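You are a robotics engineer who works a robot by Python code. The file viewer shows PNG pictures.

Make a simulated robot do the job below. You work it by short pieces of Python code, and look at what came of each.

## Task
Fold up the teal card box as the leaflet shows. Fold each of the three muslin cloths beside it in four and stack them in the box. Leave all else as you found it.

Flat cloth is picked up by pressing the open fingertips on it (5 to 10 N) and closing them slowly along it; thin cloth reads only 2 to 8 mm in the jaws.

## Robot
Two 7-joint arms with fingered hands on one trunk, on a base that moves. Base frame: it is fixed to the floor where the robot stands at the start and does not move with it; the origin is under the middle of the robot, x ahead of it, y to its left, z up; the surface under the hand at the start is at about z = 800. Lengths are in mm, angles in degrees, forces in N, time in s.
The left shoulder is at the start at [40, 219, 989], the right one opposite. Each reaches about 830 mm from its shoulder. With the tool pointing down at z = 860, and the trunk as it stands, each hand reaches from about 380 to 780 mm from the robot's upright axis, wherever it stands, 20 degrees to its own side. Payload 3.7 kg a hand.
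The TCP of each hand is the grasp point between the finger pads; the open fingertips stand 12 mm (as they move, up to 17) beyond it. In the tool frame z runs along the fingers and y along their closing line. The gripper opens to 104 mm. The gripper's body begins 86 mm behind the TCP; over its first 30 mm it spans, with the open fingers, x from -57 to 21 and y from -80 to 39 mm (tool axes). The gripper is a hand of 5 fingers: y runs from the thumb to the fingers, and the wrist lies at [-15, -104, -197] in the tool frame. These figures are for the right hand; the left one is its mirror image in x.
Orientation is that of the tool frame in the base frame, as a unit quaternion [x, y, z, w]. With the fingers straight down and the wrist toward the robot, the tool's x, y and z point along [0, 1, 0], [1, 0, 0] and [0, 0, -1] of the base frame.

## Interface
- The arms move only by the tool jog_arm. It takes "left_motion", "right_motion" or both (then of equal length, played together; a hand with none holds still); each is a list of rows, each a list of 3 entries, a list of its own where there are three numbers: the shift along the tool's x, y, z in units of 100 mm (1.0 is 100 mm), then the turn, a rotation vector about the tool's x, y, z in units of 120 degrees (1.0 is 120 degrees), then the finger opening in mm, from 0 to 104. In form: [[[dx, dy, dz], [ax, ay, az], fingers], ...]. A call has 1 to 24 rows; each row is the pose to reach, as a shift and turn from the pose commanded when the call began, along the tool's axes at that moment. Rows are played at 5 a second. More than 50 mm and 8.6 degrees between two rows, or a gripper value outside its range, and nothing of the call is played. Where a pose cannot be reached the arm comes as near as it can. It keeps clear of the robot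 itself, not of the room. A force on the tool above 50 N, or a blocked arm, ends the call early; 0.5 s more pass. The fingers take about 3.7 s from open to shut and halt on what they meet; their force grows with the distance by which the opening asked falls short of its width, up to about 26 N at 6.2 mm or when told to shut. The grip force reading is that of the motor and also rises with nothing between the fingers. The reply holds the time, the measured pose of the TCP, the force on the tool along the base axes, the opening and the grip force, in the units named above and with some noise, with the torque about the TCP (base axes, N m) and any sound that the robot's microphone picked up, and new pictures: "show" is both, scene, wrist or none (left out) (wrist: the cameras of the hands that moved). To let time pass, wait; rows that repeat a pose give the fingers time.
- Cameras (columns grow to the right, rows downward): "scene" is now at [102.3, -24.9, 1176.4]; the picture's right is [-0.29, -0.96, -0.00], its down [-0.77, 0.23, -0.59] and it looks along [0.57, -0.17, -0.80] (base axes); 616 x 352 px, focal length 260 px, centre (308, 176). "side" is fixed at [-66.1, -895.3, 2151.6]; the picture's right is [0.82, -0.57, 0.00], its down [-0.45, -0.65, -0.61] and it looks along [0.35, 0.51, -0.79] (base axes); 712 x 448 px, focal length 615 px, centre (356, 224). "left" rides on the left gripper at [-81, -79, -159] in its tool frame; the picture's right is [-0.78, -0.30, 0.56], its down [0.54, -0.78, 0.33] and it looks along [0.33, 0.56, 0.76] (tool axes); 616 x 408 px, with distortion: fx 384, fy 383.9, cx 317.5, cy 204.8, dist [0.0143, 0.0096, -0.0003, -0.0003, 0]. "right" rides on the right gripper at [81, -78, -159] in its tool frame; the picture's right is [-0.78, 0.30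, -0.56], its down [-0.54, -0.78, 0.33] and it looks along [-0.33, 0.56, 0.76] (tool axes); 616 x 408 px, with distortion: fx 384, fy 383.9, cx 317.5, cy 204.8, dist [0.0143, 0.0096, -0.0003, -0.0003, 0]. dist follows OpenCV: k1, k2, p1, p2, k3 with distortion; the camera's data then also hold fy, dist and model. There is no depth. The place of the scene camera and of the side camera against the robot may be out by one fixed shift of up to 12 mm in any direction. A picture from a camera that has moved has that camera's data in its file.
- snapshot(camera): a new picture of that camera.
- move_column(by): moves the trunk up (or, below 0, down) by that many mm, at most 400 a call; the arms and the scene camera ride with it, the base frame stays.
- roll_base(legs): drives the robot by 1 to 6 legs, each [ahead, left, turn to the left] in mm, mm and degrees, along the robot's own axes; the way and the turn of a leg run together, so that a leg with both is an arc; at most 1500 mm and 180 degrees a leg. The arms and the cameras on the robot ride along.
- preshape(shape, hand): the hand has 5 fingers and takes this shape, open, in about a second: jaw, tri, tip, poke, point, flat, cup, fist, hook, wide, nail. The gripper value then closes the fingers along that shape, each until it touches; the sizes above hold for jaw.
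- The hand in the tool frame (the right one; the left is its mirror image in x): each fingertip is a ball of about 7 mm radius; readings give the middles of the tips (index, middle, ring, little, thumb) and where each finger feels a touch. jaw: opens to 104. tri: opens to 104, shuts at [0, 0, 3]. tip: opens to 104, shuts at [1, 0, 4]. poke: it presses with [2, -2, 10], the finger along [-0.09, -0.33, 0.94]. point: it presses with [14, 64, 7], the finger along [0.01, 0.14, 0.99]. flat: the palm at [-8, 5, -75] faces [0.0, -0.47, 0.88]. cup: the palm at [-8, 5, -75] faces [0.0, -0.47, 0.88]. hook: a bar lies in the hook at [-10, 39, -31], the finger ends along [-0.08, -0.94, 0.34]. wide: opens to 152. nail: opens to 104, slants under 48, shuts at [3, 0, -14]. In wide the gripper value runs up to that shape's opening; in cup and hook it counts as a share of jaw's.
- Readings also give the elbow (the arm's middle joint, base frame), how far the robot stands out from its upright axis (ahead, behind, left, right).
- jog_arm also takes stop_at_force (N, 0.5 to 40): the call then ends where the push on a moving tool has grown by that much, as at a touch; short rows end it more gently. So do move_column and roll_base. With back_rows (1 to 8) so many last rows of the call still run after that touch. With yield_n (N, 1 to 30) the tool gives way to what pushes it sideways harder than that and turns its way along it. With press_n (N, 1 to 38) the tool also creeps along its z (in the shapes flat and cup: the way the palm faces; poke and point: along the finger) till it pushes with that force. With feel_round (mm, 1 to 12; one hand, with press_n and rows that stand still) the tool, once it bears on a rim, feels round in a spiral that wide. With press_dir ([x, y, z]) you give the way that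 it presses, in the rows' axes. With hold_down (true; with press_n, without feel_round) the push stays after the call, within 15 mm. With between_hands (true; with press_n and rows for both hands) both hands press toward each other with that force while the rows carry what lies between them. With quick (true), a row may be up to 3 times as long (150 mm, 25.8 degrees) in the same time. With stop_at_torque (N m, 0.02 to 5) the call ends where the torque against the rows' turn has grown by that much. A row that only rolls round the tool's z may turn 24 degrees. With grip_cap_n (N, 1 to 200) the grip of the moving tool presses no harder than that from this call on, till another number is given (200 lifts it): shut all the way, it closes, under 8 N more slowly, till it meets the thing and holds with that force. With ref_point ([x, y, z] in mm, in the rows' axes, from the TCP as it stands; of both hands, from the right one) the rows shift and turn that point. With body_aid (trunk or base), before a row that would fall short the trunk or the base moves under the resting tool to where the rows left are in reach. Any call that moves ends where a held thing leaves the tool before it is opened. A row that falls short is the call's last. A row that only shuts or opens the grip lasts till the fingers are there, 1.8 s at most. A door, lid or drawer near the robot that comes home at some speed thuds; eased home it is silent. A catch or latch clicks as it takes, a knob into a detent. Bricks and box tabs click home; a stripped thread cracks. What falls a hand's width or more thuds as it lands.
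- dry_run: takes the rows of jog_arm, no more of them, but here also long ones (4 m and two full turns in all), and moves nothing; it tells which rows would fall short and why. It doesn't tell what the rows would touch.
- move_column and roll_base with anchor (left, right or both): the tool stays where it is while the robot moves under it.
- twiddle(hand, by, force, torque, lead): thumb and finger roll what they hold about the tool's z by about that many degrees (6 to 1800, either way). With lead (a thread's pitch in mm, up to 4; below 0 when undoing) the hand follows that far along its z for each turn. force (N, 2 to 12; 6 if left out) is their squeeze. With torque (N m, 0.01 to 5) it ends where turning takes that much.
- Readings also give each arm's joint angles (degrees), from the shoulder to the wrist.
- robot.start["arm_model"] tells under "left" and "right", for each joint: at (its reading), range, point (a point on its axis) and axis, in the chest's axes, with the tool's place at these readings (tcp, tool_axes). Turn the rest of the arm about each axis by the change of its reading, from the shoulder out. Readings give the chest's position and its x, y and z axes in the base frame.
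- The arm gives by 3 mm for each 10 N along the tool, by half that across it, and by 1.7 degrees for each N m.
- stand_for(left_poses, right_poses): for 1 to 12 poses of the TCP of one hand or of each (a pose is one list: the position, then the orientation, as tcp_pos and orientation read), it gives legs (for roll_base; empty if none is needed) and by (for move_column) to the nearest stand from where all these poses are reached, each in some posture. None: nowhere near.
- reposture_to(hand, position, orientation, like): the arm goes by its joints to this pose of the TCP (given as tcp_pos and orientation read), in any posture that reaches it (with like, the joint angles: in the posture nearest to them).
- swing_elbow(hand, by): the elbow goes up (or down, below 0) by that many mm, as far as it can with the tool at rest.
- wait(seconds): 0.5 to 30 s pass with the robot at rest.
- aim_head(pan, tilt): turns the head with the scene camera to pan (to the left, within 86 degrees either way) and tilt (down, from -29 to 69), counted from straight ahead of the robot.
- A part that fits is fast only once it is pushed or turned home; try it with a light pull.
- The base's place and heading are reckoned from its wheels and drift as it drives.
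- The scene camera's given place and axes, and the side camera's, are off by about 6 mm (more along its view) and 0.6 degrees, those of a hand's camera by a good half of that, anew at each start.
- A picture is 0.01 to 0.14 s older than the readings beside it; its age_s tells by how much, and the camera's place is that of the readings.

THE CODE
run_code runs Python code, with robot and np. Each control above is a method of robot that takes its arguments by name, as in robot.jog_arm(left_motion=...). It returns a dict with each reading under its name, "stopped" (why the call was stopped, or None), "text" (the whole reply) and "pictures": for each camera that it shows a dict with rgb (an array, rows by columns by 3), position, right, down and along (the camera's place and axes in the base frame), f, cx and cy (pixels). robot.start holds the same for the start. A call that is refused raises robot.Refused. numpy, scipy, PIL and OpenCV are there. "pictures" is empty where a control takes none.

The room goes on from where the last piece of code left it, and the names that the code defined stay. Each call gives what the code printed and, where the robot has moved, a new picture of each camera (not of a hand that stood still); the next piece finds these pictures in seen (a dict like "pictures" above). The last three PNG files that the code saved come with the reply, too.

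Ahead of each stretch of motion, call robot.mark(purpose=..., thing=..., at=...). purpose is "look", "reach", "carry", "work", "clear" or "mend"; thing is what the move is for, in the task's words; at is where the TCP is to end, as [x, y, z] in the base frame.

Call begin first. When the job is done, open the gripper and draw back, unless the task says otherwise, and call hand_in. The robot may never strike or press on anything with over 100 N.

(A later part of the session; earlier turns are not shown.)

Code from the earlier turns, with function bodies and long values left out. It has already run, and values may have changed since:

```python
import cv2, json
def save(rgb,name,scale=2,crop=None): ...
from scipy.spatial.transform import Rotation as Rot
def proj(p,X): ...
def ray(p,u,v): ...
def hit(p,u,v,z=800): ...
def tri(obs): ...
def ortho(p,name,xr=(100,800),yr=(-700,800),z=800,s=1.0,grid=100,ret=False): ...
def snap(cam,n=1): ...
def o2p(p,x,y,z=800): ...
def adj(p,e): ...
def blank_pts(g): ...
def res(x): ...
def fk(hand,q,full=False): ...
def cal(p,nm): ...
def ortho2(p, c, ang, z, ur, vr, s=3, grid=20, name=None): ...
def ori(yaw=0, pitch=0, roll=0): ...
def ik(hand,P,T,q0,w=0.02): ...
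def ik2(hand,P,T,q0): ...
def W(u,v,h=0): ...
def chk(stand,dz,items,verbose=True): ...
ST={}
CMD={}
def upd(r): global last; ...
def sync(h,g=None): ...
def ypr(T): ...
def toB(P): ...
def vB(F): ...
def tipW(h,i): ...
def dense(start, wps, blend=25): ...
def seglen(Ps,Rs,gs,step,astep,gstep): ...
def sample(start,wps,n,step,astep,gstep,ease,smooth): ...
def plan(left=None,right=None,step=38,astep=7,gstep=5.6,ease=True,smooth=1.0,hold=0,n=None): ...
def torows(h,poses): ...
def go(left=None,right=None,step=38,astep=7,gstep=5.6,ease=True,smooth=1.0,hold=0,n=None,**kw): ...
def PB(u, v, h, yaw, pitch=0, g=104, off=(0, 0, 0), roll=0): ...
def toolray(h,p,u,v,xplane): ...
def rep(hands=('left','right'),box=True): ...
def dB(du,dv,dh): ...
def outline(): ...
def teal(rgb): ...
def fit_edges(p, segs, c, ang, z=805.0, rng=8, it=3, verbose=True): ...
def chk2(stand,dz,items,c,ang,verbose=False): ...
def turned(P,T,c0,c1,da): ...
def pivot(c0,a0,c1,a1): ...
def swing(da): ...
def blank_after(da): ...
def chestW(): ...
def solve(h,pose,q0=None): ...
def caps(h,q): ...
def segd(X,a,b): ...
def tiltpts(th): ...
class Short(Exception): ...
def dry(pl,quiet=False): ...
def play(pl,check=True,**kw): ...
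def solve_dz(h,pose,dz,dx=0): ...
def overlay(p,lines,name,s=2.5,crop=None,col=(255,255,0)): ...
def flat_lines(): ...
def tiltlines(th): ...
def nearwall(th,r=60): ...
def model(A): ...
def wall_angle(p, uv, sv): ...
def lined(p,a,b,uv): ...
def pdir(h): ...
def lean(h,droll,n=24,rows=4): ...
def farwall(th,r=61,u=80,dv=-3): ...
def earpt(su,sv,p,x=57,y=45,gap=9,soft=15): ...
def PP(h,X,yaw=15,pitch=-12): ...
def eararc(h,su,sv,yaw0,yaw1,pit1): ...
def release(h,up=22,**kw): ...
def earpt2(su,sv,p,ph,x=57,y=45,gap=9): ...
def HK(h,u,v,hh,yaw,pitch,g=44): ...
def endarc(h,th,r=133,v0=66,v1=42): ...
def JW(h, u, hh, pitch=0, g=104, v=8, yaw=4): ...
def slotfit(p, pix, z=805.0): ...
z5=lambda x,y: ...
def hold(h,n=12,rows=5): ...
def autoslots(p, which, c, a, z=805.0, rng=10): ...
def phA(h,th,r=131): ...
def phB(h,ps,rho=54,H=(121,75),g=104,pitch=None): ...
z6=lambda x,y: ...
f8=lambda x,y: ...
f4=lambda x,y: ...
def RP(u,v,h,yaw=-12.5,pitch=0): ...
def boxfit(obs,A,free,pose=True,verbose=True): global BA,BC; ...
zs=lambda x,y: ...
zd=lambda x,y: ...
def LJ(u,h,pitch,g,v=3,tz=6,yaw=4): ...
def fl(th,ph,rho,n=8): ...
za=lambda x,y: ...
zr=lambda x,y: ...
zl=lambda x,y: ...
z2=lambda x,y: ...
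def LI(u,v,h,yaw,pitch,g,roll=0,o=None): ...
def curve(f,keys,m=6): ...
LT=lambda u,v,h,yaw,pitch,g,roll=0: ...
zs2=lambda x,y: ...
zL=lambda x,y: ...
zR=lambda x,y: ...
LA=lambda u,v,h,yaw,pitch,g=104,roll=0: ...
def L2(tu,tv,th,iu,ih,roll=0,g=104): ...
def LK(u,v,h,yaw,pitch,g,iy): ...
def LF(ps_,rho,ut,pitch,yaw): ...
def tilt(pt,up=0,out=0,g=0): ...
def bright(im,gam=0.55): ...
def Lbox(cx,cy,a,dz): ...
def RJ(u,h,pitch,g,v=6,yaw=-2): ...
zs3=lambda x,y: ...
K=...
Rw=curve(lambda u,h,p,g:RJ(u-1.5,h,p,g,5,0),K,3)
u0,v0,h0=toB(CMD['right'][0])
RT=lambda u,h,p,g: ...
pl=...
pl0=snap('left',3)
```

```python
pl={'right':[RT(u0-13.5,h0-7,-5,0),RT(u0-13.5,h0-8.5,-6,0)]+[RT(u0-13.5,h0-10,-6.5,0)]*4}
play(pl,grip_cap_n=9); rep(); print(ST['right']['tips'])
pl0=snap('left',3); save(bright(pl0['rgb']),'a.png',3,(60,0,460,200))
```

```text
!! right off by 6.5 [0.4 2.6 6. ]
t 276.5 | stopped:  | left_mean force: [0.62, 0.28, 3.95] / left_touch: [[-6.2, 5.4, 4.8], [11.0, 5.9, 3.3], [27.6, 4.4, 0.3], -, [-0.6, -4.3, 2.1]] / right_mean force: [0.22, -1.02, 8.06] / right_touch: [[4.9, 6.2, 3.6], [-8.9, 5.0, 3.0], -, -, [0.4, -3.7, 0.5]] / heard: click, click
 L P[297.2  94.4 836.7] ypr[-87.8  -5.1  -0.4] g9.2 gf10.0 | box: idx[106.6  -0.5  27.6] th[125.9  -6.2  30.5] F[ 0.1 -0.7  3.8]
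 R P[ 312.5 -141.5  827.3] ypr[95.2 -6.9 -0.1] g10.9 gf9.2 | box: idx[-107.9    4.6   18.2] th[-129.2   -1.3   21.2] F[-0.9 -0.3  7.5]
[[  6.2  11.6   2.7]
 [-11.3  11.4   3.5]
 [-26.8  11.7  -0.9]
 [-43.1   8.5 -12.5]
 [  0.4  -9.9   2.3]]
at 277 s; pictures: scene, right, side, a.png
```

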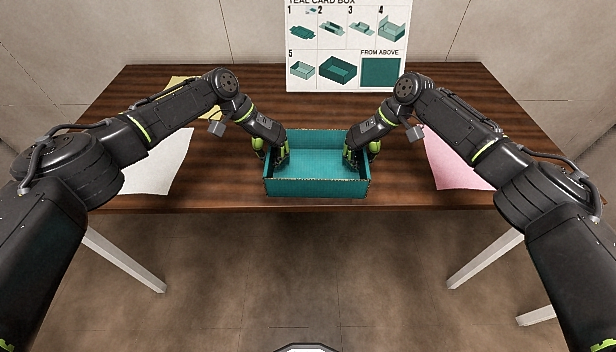

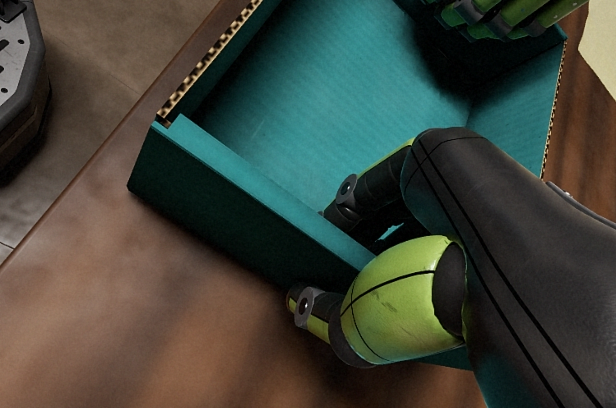

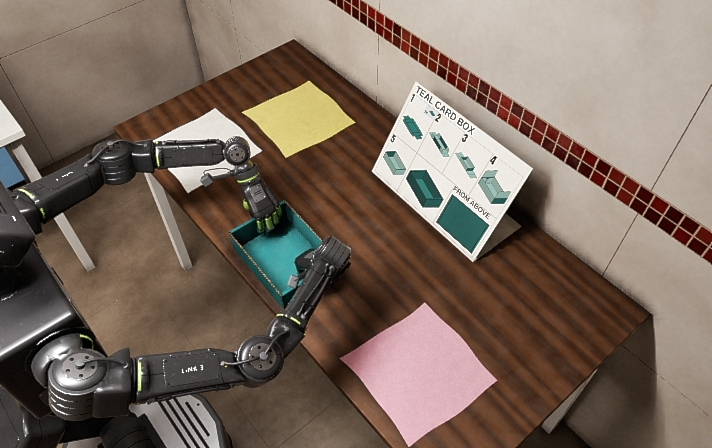

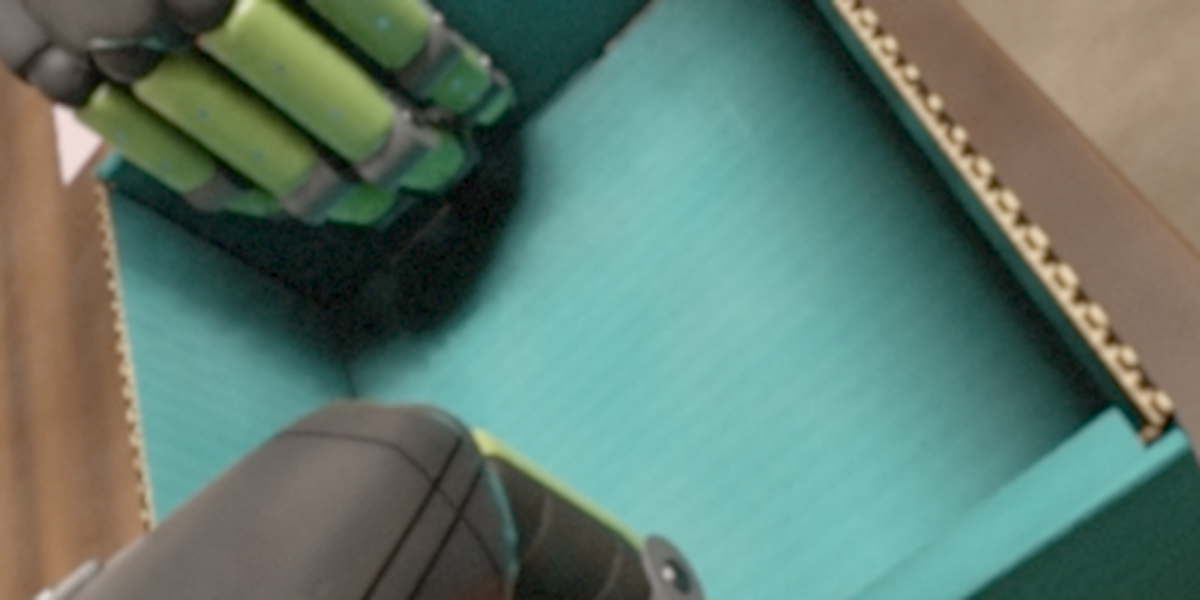

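```python
pd=cal(snap('side',6),'side'); ps=cal(snap('scene',4),'scene')
save(pd['rgb'],'a.png',2); ortho(pd,'b.png',(50,900),(-800,850),803.5,0.8,100)
```

```text
at 277 s; pictures: a.png, b.png
```

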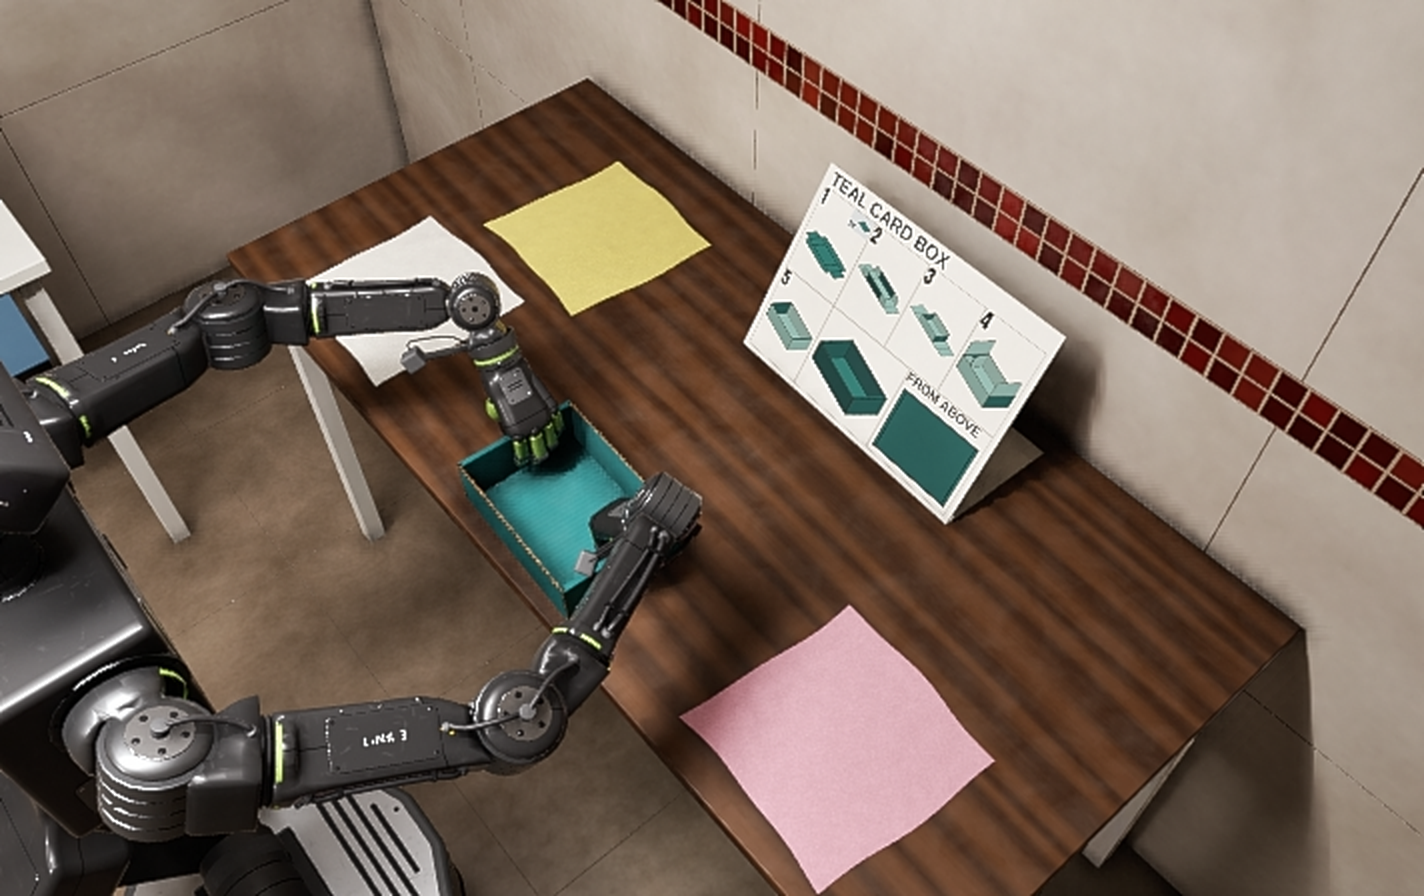

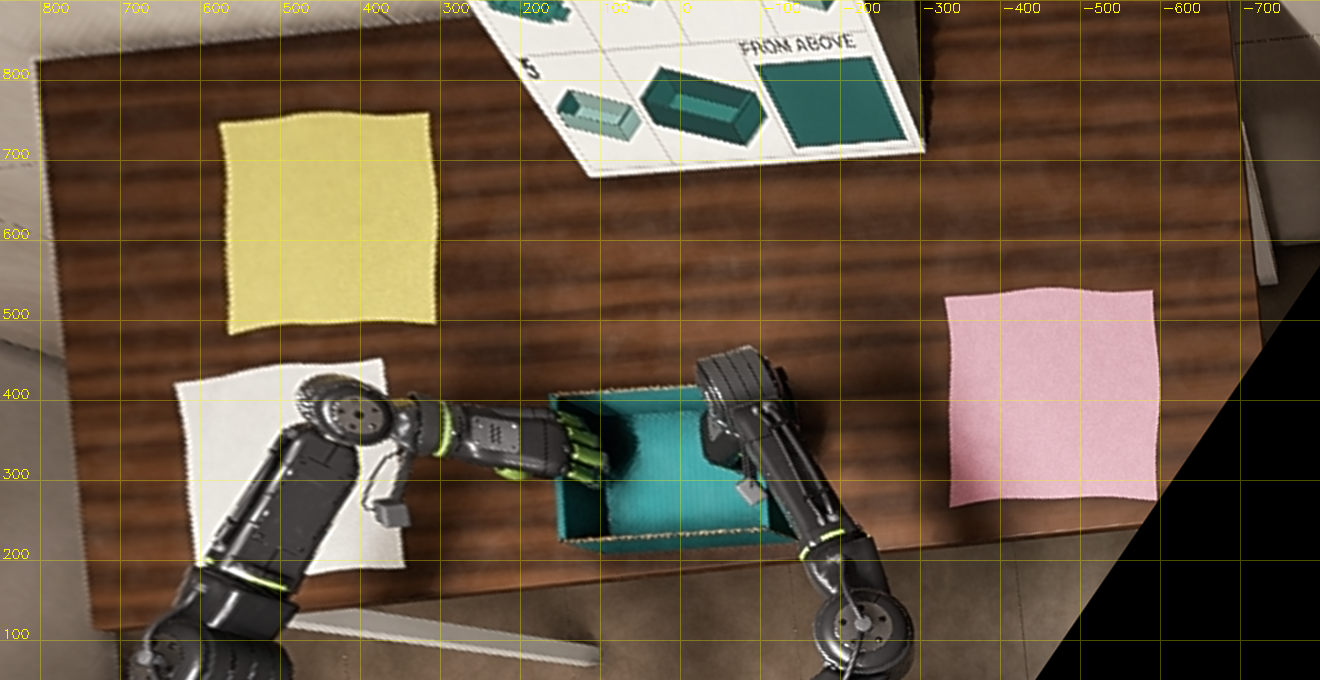

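```python
print('legs',hit(pd,186,268,0),hit(pd,91,269,0),hit(pd,547,430,0),hit(ps,450,289,0),hit(ps,163,292,0),hit(ps,519,325,0))
QL2=np.array([85,10,-100,110,30,-100,100.]); QR2=np.array([75,15,-65,70,80,-70,-30.])
def reach(stand,items,dz=149,verbose=True):
    x,y,hd=stand; Rz=Rot.from_euler('z',hd,degrees=True).as_matrix(); out=[]
    for hand,P,yaw,pitch in items:
        best=None
        for q0 in(ST[hand]['q'],QL2):
            q,e=ik2(hand,Rz.T@(np.array(P,float)-[x,y,988.3+dz]),Rz.T@ori(yaw,pitch),q0)
            if best is None or e<best[1]-.3: best=(q,e)
        out.append(best[1])
        if verbose: print(f'  {hand:5s}',P,yaw,pitch,best[0].round(0),round(best[1],1))
    return np.array(out)
def items(cx,cy,sx,sy):
    return [('left',(cx,cy+105,815),-12,0),('right',(cx,cy-105,815),12,0),('left',(cx,cy+105,960),-12,10),('right',(cx,cy-105,960),12,10),
     ('left',(sx-65,sy+105,825),-12,30),('right',(sx-65,sy-105,825),12,30),
     ('left',(sx+45,sy,815),-75,0),('right',(sx-45,sy,815),80,0),('left',(sx+45,sy,960),-75,0),('right',(sx-45,sy,960),80,0),
     ('left',(340,40,980),-75,0),('right',(250,40,980),80,0),('left',(345,-85,835),-75,-20),('right',(255,-85,835),80,20)]
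for st in[(-170,-280,0),(-200,-250,0),(-200,-300,5)]:
    print(st); reach(st,items(402,-464,400,-340))
```

```text
legs [159.9 704.9   0. ] [-171.3  926.5    0. ] [ 915.2 -645.3    0. ] [ 290.  -700.8    0. ] [152.1 701.3   0. ] [ 157.2 -971.6    0. ]
(-170, -280, 0)
  left  (402, -359, 815) -12 0 [ 65.   2. -76.  70.  32. -71.  57.] 0.0
  right (402, -569, 815) 12 0 [ 38.  42. -31.  89.  45. -67.  11.] 0.0
  left  (402, -359, 960) -12 10 [ 84.   8. -82.  85.  41. -76.  68.] 0.0
  right (402, -569, 960) 12 10 [ 52.  54. -38. 101.  55. -69.  22.] 0.0
  left  (335, -235, 825) -12 30 [ 24.  25. -53. 114. -15. -62.  54.] 0.0
  right (335, -445, 825) 12 30 [  8.  35. -28. 119.   1. -48.  37.] 0.1
  left  (445, -340, 815) -75 0 [ 76.  -4. -84.  26. 107. -56. -56.] 0.0
  right (355, -340, 815) 80 0 [ 59.  27. -62.  77.  85. -66. -42.] 0.0
  left  (445, -340, 960) -75 0 [ 90.   1. -83.  38. 108. -66. -43.] 0.0
  right (355, -340, 960) 80 0 [ 73.  28. -59.  82.  91. -78. -32.] 0.0
  left  (340, 40, 980) -75 0 [ 86.  60. -76.  77. 117. -80. -59.] 0.0
  right (250, 40, 980) 80 0 [ 95. -19. -90.  60.  95. -50.  -1.] 20.6
  left  (345, -85, 835) -75 -20 [ 80.  40. -90.  81.  94. -69. -36.] 0.0
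  right (255, -85, 835) 80 20 [ 44.   3. -59.  86.  59. -52. -22.] 0.0
(-200, -250, 0)
  left  (402, -359, 815) -12 0 [ 71.  -6. -82.  54.  39. -62.  55.] 0.0
  right (402, -569, 815) 12 0 [ 47.  45. -42.  78.  54. -60.   8.] 0.0
  left  (402, -359, 960) -12 10 [ 81.  -0. -77.  72.  37. -74.  60.] 0.0
  right (402, -569, 960) 12 10 [ 54.  52. -37.  91.  58. -66.  13.] 0.0
  left  (335, -235, 825) -12 30 [ 30.  20. -56. 106. -15. -61.  56.] 0.0
  right (335, -445, 825) 12 30 [ 12.  38. -27. 113.   8. -43.  35.] 0.1
  left  (445, -340, 815) -75 0 [ 74. -12. -67.  15.  91. -55. -60.] 21.4
  right (355, -340, 815) 80 0 [ 61.  27. -61.  68.  89. -68. -51.] 0.0
  left  (445, -340, 960) -75 0 [ 89. -12. -71.  15. 100. -68. -53.] 12.4
  right (355, -340, 960) 80 0 [ 74.  28. -58.  73.  93. -80. -40.] 0.0
  left  (340, 40, 980) -75 0 [ 87.  53. -76.  71. 116. -80. -58.] 0.0
  right (250, 40, 980) 80 0 [ 95. -19. -90.  53. 101. -54. -10.] 7.2
  left  (345, -85, 835) -75 -20 [ 81.  32. -91.  71.  95. -69. -38.] 0.0
  right (255, -85, 835) 80 20 [ 47.   7. -59.  83.  67. -50. -27.] 0.0
(-200, -300, 5)
  left  (402, -359, 815) -12 0 [ 69.  -4. -80.  57.  39. -62.  50.] 0.0
  right (402, -569, 815) 12 0 [ 41.  47. -37.  87.  48. -63.  17.] 0.0
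  left  (402, -359, 960) -12 10 [ 79.   1. -75.  74.  38. -73.  56.] 0.0
  right (402, -569, 960) 12 10 [ 51.  56. -36. 100.  53. -69.  23.] 0.0
  left  (335, -235, 825) -12 30 [ 28.  21. -51. 106.  -9. -55.  47.] 0.0
  right (335, -445, 825) 12 30 [ 10.  36. -28. 117.  -2. -49.  42.] 0.0
  left  (445, -340, 815) -75 0 [ 74. -13. -64.  15.  90. -58. -64.] 24.5
  right (355, -340, 815) 80 0 [ 60.  28. -61.  73.  85. -65. -43.] 0.0
  left  (445, -340, 960) -75 0 [ 89. -13. -68.  15.  98. -69. -57.] 15.6
  right (355, -340, 960) 80 0 [ 73.  30. -58.  78.  90. -78. -33.] 0.0
  left  (340, 40, 980) -75 0 [ 88.  45. -76.  57. 116. -85. -68.] 0.0
  right (250, 40, 980) 80 0 [ 94. -19. -90.  50.  98. -51.  -6.] 19.2
  left  (345, -85, 835) -75 -20 [ 82.  28. -91.  64.  98. -71. -47.] 0.0
  right (255, -85, 835) 80 20 [ 47.   4. -57.  81.  61. -50. -23.] 0.0
at 277 s; pictures: none, as the robot has not moved
```

```python
def items(cx,cy,sx,sy):
    return [('left',(cx,cy+105,815),-12,0),('right',(cx,cy-105,815),12,0),('left',(cx,cy+105,960),-12,10),
     ('left',(sx-65,sy+105,825),-12,30),('right',(sx-65,sy-105,825),12,30),
     ('left',(sx+45,sy,815),-80,0),('right',(sx-45,sy,815),90,0),('left',(sx+45,sy,960),-80,0),
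     ('left',(340,25,980),-80,0),('right',(250,25,980),90,0),('left',(345,-85,835),-80,-20),('right',(255,-85,835),90,20)]
for st in[(-165,-280,5),(-150,-260,5),(-170,-240,0)]:
    print(st); reach(st,items(402,-464,365,-320))
```

```text
(-165, -280, 5)
  left  (402, -359, 815) -12 0 [ 66.  -4. -78.  65.  33. -68.  55.] 0.0
  right (402, -569, 815) 12 0 [ 31.  51. -29.  95.  48. -65.  16.] 0.0
  left  (402, -359, 960) -12 10 [ 80.   1. -77.  81.  37. -77.  62.] 0.0
  left  (300, -215, 825) -12 30 [ 19.  24. -52. 119. -16. -60.  49.] 0.0
  right (300, -425, 825) 12 30 [-11.  13.  -7. 129.   3. -50.  10.] 0.1
  left  (410, -320, 815) -80 0 [ 75.  -1. -85.  40. 106. -57. -54.] 0.0
  right (320, -320, 815) 90 0 [ 56.  35. -62.  89.  87. -67. -43.] 0.0
  left  (410, -320, 960) -80 0 [ 89.   2. -82.  48. 108. -67. -44.] 0.0
  left  (340, 25, 980) -80 0 [ 86.  50. -76.  71. 117. -83. -63.] 0.0
  right (250, 25, 980) 90 0 [ 84. -18. -72.  55.  83. -67. -15.] 0.0
  left  (345, -85, 835) -80 -20 [ 81.  32. -91.  76.  96. -70. -43.] 0.0
  right (255, -85, 835) 90 20 [ 48.   9. -61.  86.  73. -52. -32.] 0.0
(-150, -260, 5)
  left  (402, -359, 815) -12 0 [ 65.  -6. -79.  66.  32. -70.  57.] 0.0
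  right (402, -569, 815) 12 0 [ 28.  55. -27.  97.  51. -62.  16.] 0.0
  left  (402, -359, 960) -12 10 [ 77.  -2. -75.  81.  33. -81.  62.] 0.0
  left  (300, -215, 825) -12 30 [ 11.  16. -47. 120. -19. -60.  40.] 0.0
  right (300, -425, 825) 12 30 [-15.  10.  -0. 132.  10. -49.   1.] 0.2
  left  (410, -320, 815) -80 0 [ 75.  -1. -86.  45. 104. -55. -49.] 0.0
  right (320, -320, 815) 90 0 [ 54.  39. -61.  93.  87. -67. -43.] 0.0
  left  (410, -320, 960) -80 0 [ 89.   1. -83.  52. 107. -65. -39.] 0.0
  left  (340, 25, 980) -80 0 [ 86.  52. -76.  78. 117. -80. -59.] 0.0
  right (250, 25, 980) 90 0 [ 82. -13. -71.  66.  80. -69.  -9.] 0.0
  left  (345, -85, 835) -80 -20 [ 81.  32. -91.  80.  94. -69. -38.] 0.0
  right (255, -85, 835) 90 20 [ 45.  13. -60.  92.  71. -53. -29.] 0.0
(-170, -240, 0)
  left  (402, -359, 815) -12 0 [ 69.  -5. -82.  62.  36. -68.  60.] 0.0
  right (402, -569, 815) 12 0 [ 42.  50. -39.  86.  54. -60.  10.] 0.0
  left  (402, -359, 960) -12 10 [ 78.  -1. -74.  78.  33. -80.  62.] 0.0
  left  (300, -215, 825) -12 30 [ 14.  18. -48. 119. -21. -63.  46.] 0.0
  right (300, -425, 825) 12 30 [ -4.  30. -15. 125.   6. -47.  24.] 0.0
  left  (410, -320, 815) -80 0 [ 75.   0. -86.  41. 105. -55. -50.] 0.0
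  right (320, -320, 815) 90 0 [ 57.  32. -62.  83.  90. -70. -51.] 0.0
  left  (410, -320, 960) -80 0 [ 89.   3. -83.  49. 107. -65. -39.] 0.0
  left  (340, 25, 980) -80 0 [ 86.  55. -76.  80. 116. -79. -56.] 0.0
  right (250, 25, 980) 90 0 [ 84. -17. -73.  60.  86. -68. -17.] 0.0
  left  (345, -85, 835) -80 -20 [ 81.  34. -91.  80.  94. -69. -37.] 0.0
  right (255, -85, 835) 90 20 [ 49.  10. -62.  85.  79. -53. -37.] 0.0
at 277 s; pictures: none, as the robot has not moved
```

```python
def Q(x,y,z,yaw,pitch=0,g=44,roll=0): return (np.array([x,y,z],float),ori(yaw,pitch,roll),g)
def up(h,dz,g,pitch=None):
    P=ST[h]['P']+[0,0,dz]; T=CMD[h][1] if pitch is None else ori(ypr(CMD[h][1])[0],pitch,0); return (P,T,g)
dB_=np.array([128.5,-216.,0])
pl={h:[up(h,0,16),up(h,0,23),up(h,2,30),up(h,12,36),up(h,35,41),up(h,65,44)] for h in('left','right')}
robot.mark(purpose='clear',thing='teal card box',at=[float(x) for x in pl['left'][-1][0]])
sv={h:CMD[h] for h in pl}
for h in pl: CMD[h]=pl[h][-1]
p2=plan(left=[up('left',100,44),Q(*(np.array([400,-357,955])-dB_),-12,1.5)],right=[up('right',110,44),Q(*(np.array([404,-567,955])-dB_),12,1.5)],ease=False,astep=7.5)
for h in pl: CMD[h]=sv[h]; pl[h]+=p2[h]
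print(len(pl['left']))
for a,b in zip(pl['left'],pl['right']): print(a[0],ypr(a[1])[0].round(),b[0],ypr(b[1])[0].round())
print(dry(pl))
```

```text
19
[297.2  94.4 836.7] -88.0 [ 312.5 -141.5  827.3] 95.0
[297.2  94.4 836.7] -88.0 [ 312.5 -141.5  827.3] 95.0
[297.2  94.4 838.7] -88.0 [ 312.5 -141.5  829.3] 95.0
[297.2  94.4 848.7] -88.0 [ 312.5 -141.5  839.3] 95.0
[297.2  94.4 871.7] -88.0 [ 312.5 -141.5  862.3] 95.0
[297.2  94.4 901.7] -88.0 [ 312.5 -141.5  892.3] 95.0
[296.7  89.7 926.6] -88.0 [ 312.  -144.4  922.5] 95.0
[295.2  75.7 937.2] -82.0 [ 310.  -155.5  937. ] 90.0
[293.1  56.6 939.6] -75.0 [ 307.  -172.6  939.9] 82.0
[290.9  36.8 941.2] -69.0 [ 303.9 -190.5  941.4] 75.0
[288.8  17.  942.7] -63.0 [ 300.7 -208.3  942.9] 68.0
[286.6  -2.7 944.2] -56.0 [ 297.6 -226.1  944.5] 61.0
[284.4 -22.5 945.8] -50.0 [ 294.4 -244.   946. ] 54.0
[282.3 -42.2 947.3] -44.0 [ 291.3 -261.8  947.5] 47.0
[280.1 -62.  948.9] -37.0 [ 288.1 -279.7  949. ] 40.0
[278.  -81.7 950.4] -31.0 [ 285.  -297.5  950.5] 33.0
[ 275.8 -101.5  951.9] -25.0 [ 281.8 -315.3  952. ] 26.0
[ 273.7 -121.2  953.5] -18.0 [ 278.7 -333.2  953.5] 19.0
[ 271.5 -141.   955. ] -12.0 [ 275.5 -351.   955. ] 12.0
dry: every row is in reach
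True
at 277 s; pictures: scene, side
```

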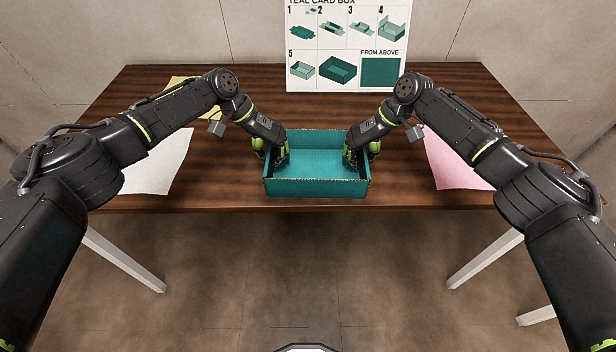

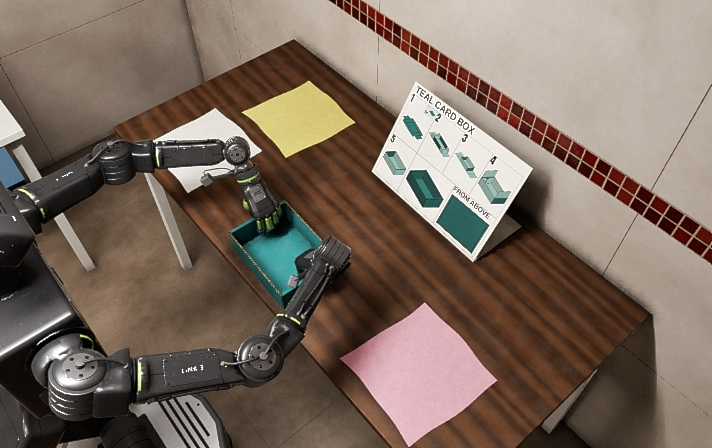

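```python
play(pl,grip_cap_n=200); rep(box=False)
ps=cal(snap('scene',3),'scene'); pd=cal(snap('side',4),'side'); pl0=snap('left',3)
save(ps['rgb'],'a.png',5,(220,90,420,220)); save(pd['rgb'],'b.png',7,(210,185,380,325))
```

```text
t 281.8 | stopped:  | 
 L P[ 273.  -141.5  953.4] ypr[-11.8   1.5   0.2] g43.4 gf0.1 F[ 0.  -0.1  0.1]
 R P[ 275.8 -350.5  956.6] ypr[12.1  1.3 -0.3] g43.4 gf0.0 F[ 0.4 -0.7  0. ]
at 282 s; pictures: scene, right, left, side, a.png, b.png
```

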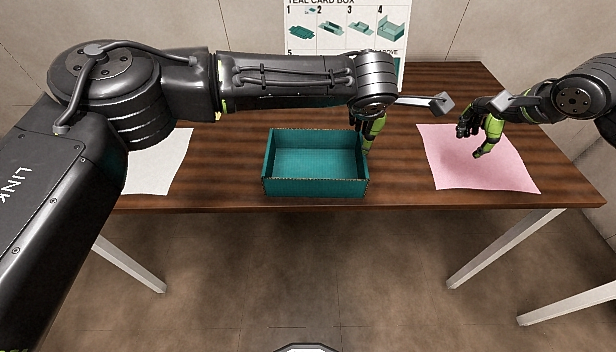

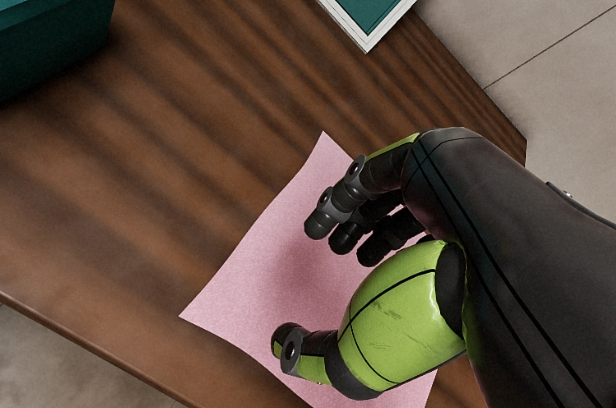

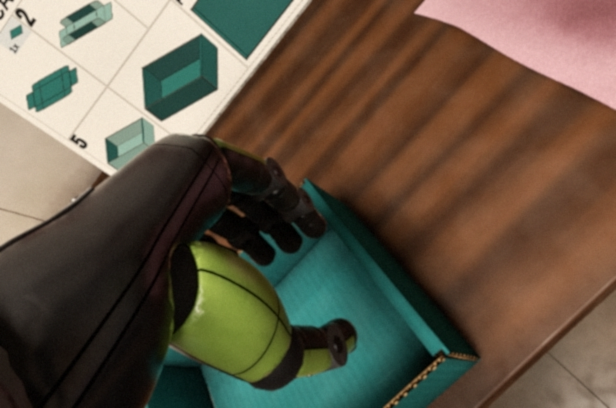

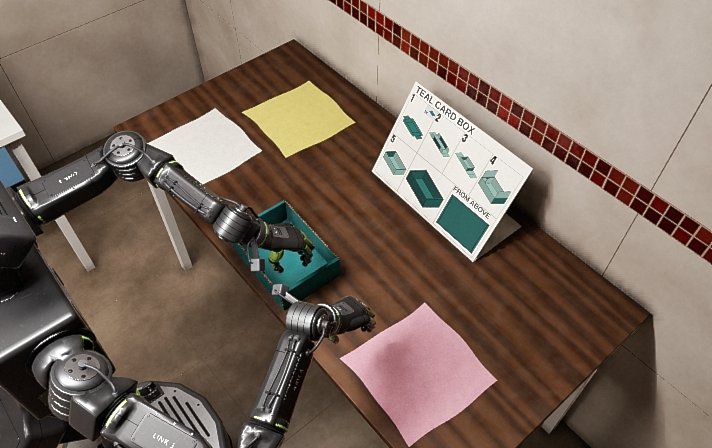

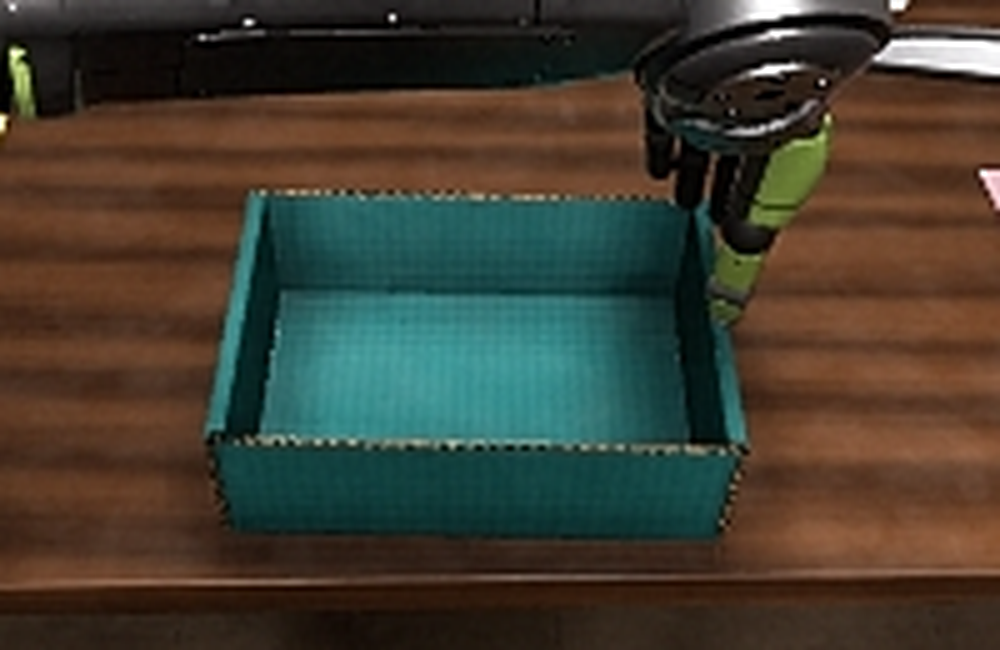

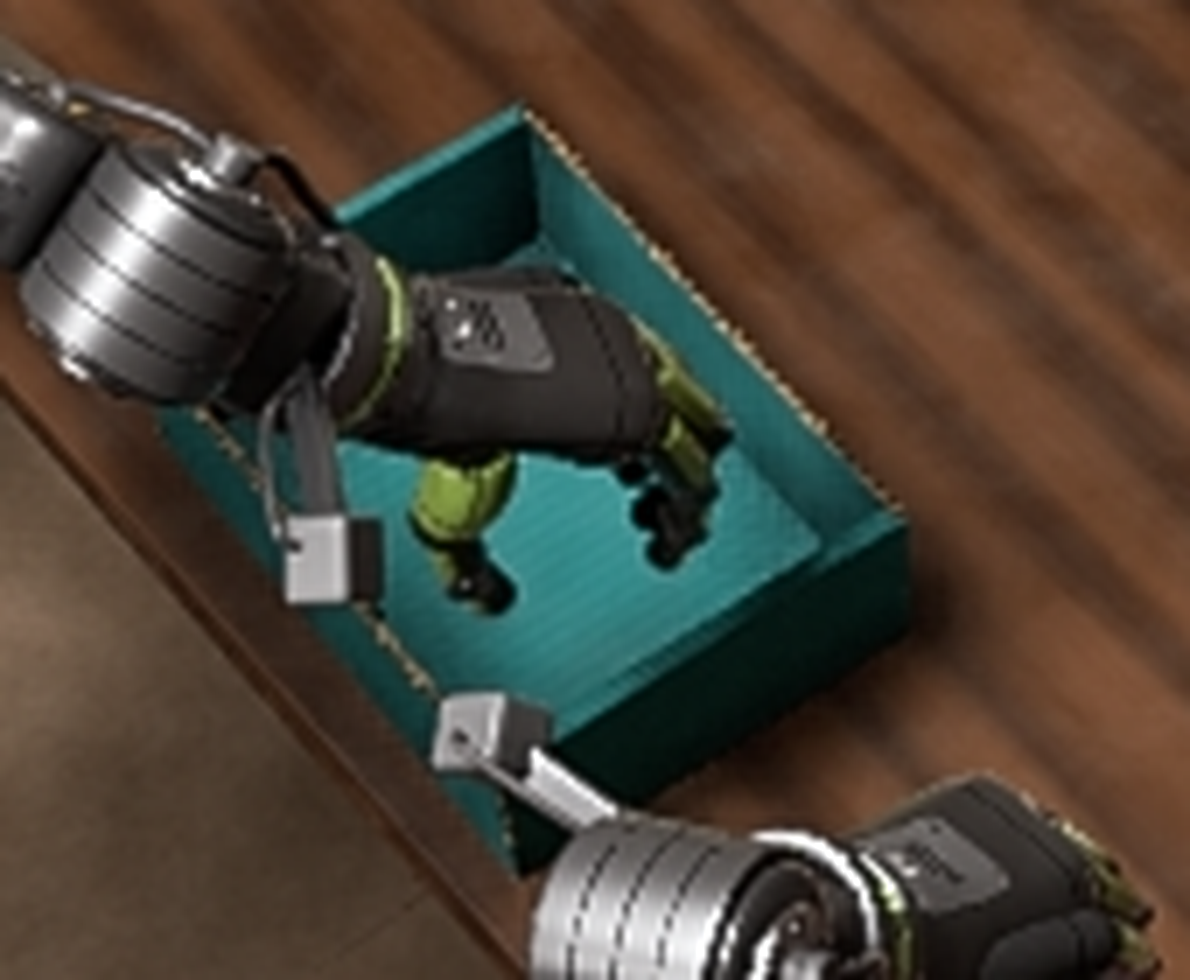

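```python
zs4=lambda x,y:(220+x/5,90+y/5)
A=dict(N=90,F=90,eNL=90,eFL=90,eNR=90,eFR=90,oL=90,iL=180,oR=90,iR=180)
boxfit([(ps,zs4(216,438),'N',1),(ps,zs4(740,451),'N',2),(ps,zs4(258,192),'F',1),(ps,zs4(228,531),'oL',0),(ps,zs4(722,539),'oR',0),(pd,(210+524/7,185+112/7),'F',1),(pd,(210+899/7,185+507/7),'F',2)],A,[])
def drive(x,y):
    bx,by,hd=last['robot x, y, heading']; c,s=np.cos(np.radians(hd)),np.sin(np.radians(hd)); dx,dy=x-bx,y-by
    rel={h:(CMD[h][0]-ST[h]['P'],) for h in ST}
    r=upd(robot.roll_base(legs=[[float(c*dx+s*dy),float(-s*dx+c*dy),0.]]))
    for h in ST: sync(h)
    print(r['stopped'],r['robot x, y, heading'])
robot.mark(purpose='reach',thing='pink muslin cloth',at=[400,-357,955])
drive(-150,-265); rep(box=False)
ps=cal(snap('scene',3),'scene'); pd=cal(snap('side',4),'side')
ortho(ps,'a.png',(150,650),(-720,180),803.5,1.5,50); ortho(pd,'b.png',(150,650),(-720,180),803.5,1.5,50)
```

```text
BC [301.8 -21.1] BA 93.56 {} res [1.8 3.6 0.6 0.7 0.4 2.8 2.7]
None [-149.1, -258.7, 5.0]
t 284.1 | stopped:  | 
 L P[ 402.  -353.3  952.7] ypr[-11.9   1.3   0.3] g43.4 gf0.1 F[-0.1  0.  -0.1]
 R P[ 405.3 -562.8  955.3] ypr[12.   1.2 -0.2] g43.4 gf0.0 F[-0.1 -0.7 -0.1]
at 284 s; pictures: scene, right, left, side, a.png, b.png
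```

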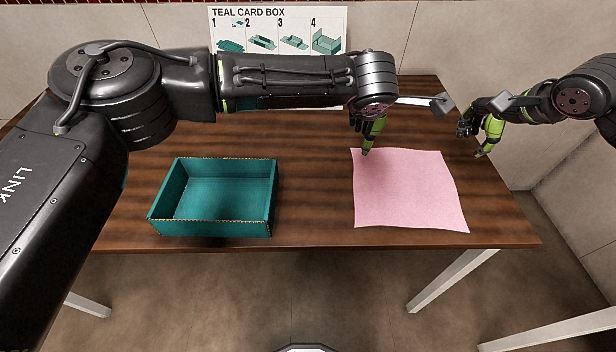

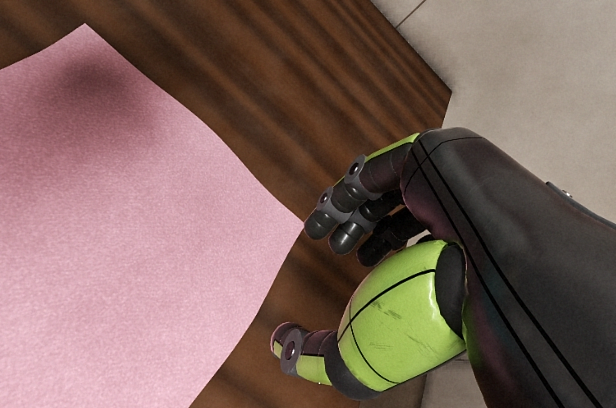

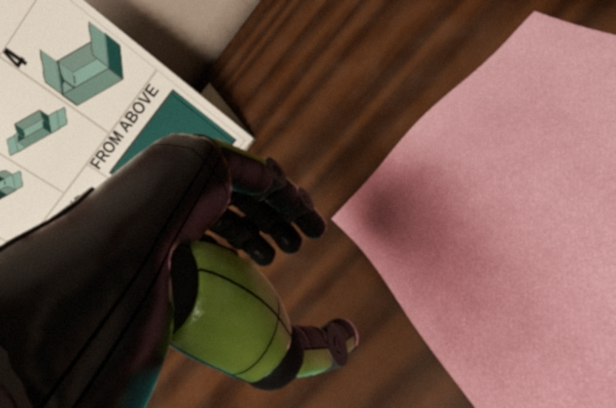

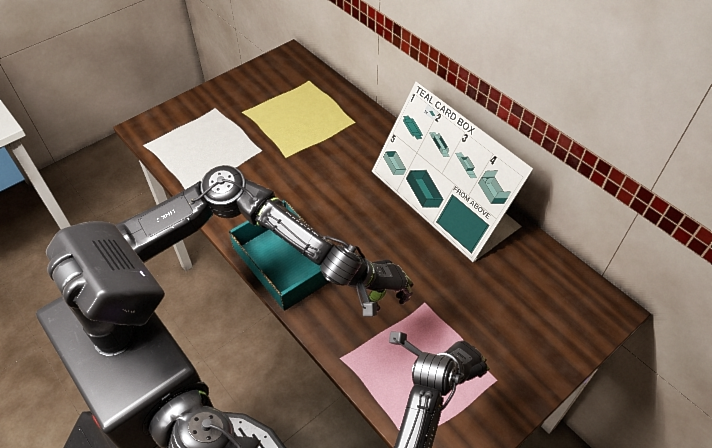

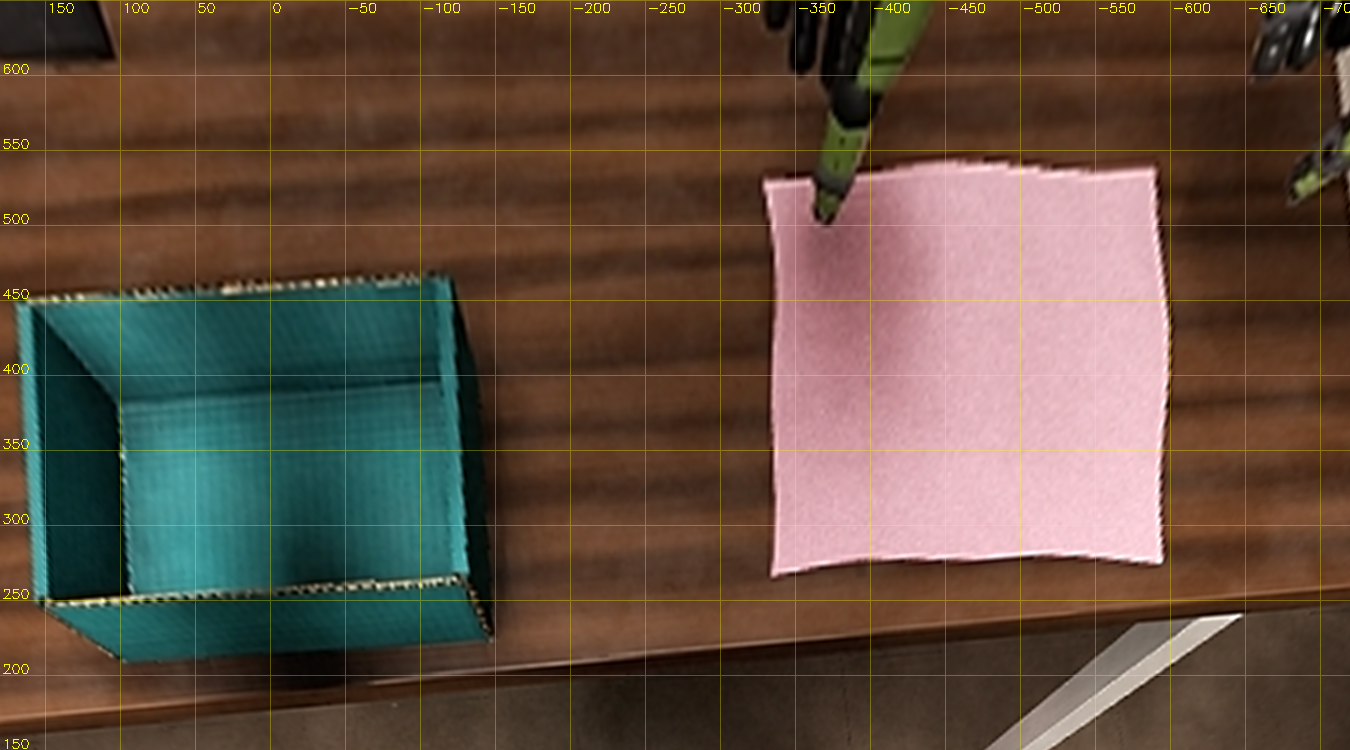

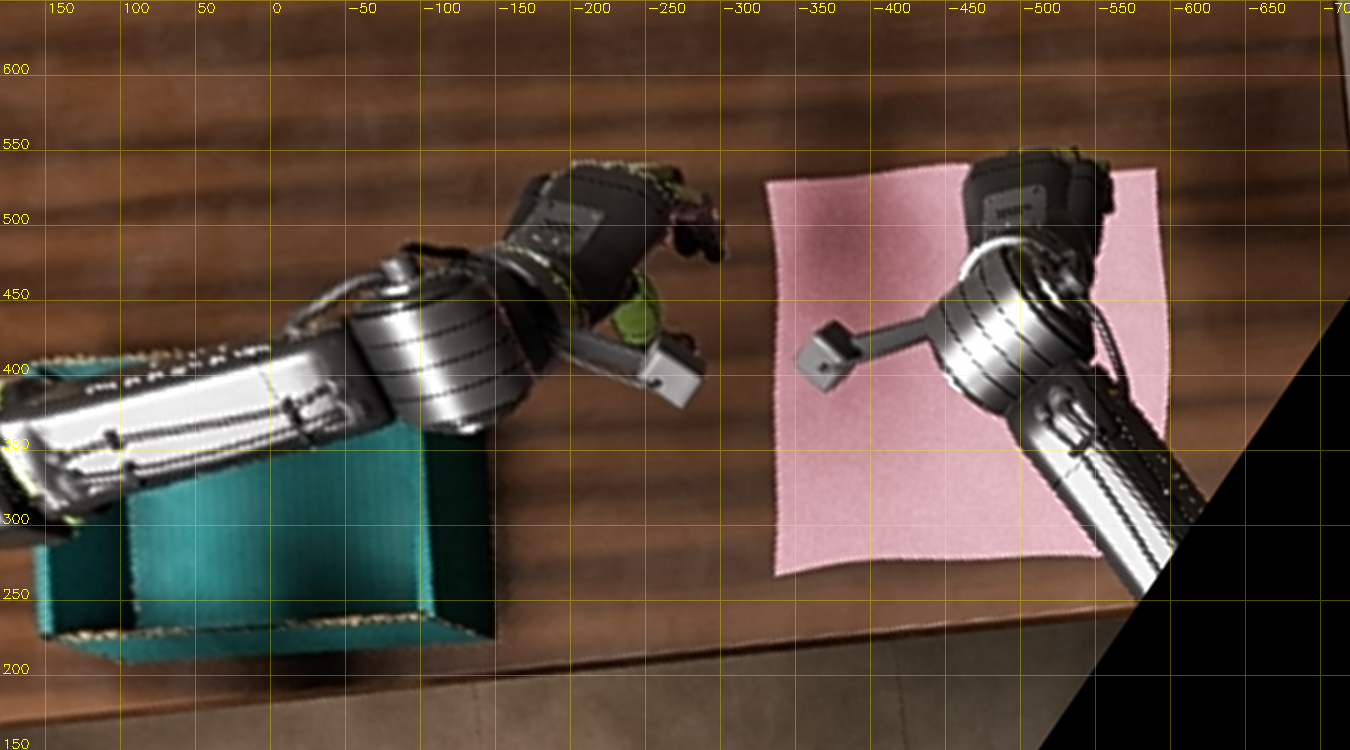

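```python
def clothmask(im,kind):
    f=im.astype(float); r,g,b=f[...,0],f[...,1],f[...,2]
    if kind=='pink': return (r>110)&(b>0.62*r)&(r>1.08*g)&(b>0.98*g)
    if kind=='yellow': return (r>110)&(g>0.8*r)&(b<0.8*g)&(r>g)
    if kind=='white': return (r>135)&(g>0.9*r)&(b>0.85*r)
def outline(p,kind,xr,yr,z=803.5,name=None):
    im=ortho(p,'',xr,yr,z,1.0,ret=True); m=clothmask(im,kind).astype(np.uint8); m=cv2.morphologyEx(m,cv2.MORPH_OPEN,np.ones((3,3)))
    c=max(cv2.findContours(m,cv2.RETR_EXTERNAL,cv2.CHAIN_APPROX_NONE)[0],key=cv2.contourArea)[:,0,:]
    X=np.c_[xr[1]-c[:,1],yr[1]-c[:,0]].astype(float); (cx,cy),(w,h),a=cv2.minAreaRect(X.astype(np.float32)); M=cv2.moments(X.astype(np.float32))
    print(kind,'rect',np.round([cx,cy,w,h,a],1),'centroid',round(M['m10']/M['m00'],1),round(M['m01']/M['m00'],1),'side',round(abs(M['m00'])**.5,1))
    return X
X=outline(ps,'pink',(200,600),(-650,-280))
pl0=snap('left',3); pr0=snap('right',3)
print('L',hit(pl0,332,218,803.5),hit(pl0,533,12,803.5)); print('R',hit(pr0,86,23,803.5),hit(pr0,304,224,803.5))
T_=[[tipW(h,i)] for h in ST for i in(0,1,4)]
overlay(ps,T_,'a.png',8,(335,90,520,175)); overlay(pd,T_,'b.png',8,(350,250,510,400))
```

```text
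pink rect [ 405.4 -465.5  271.9  268.3    1.1] centroid 405.9 -465.2 side 256.9
L [ 536.5 -334.9  803.5] [ 546.8 -593.7  803.5]
R [ 531.9 -322.8  803.5] [ 536.9 -585.2  803.5]
at 284 s; pictures: a.png, b.png
```

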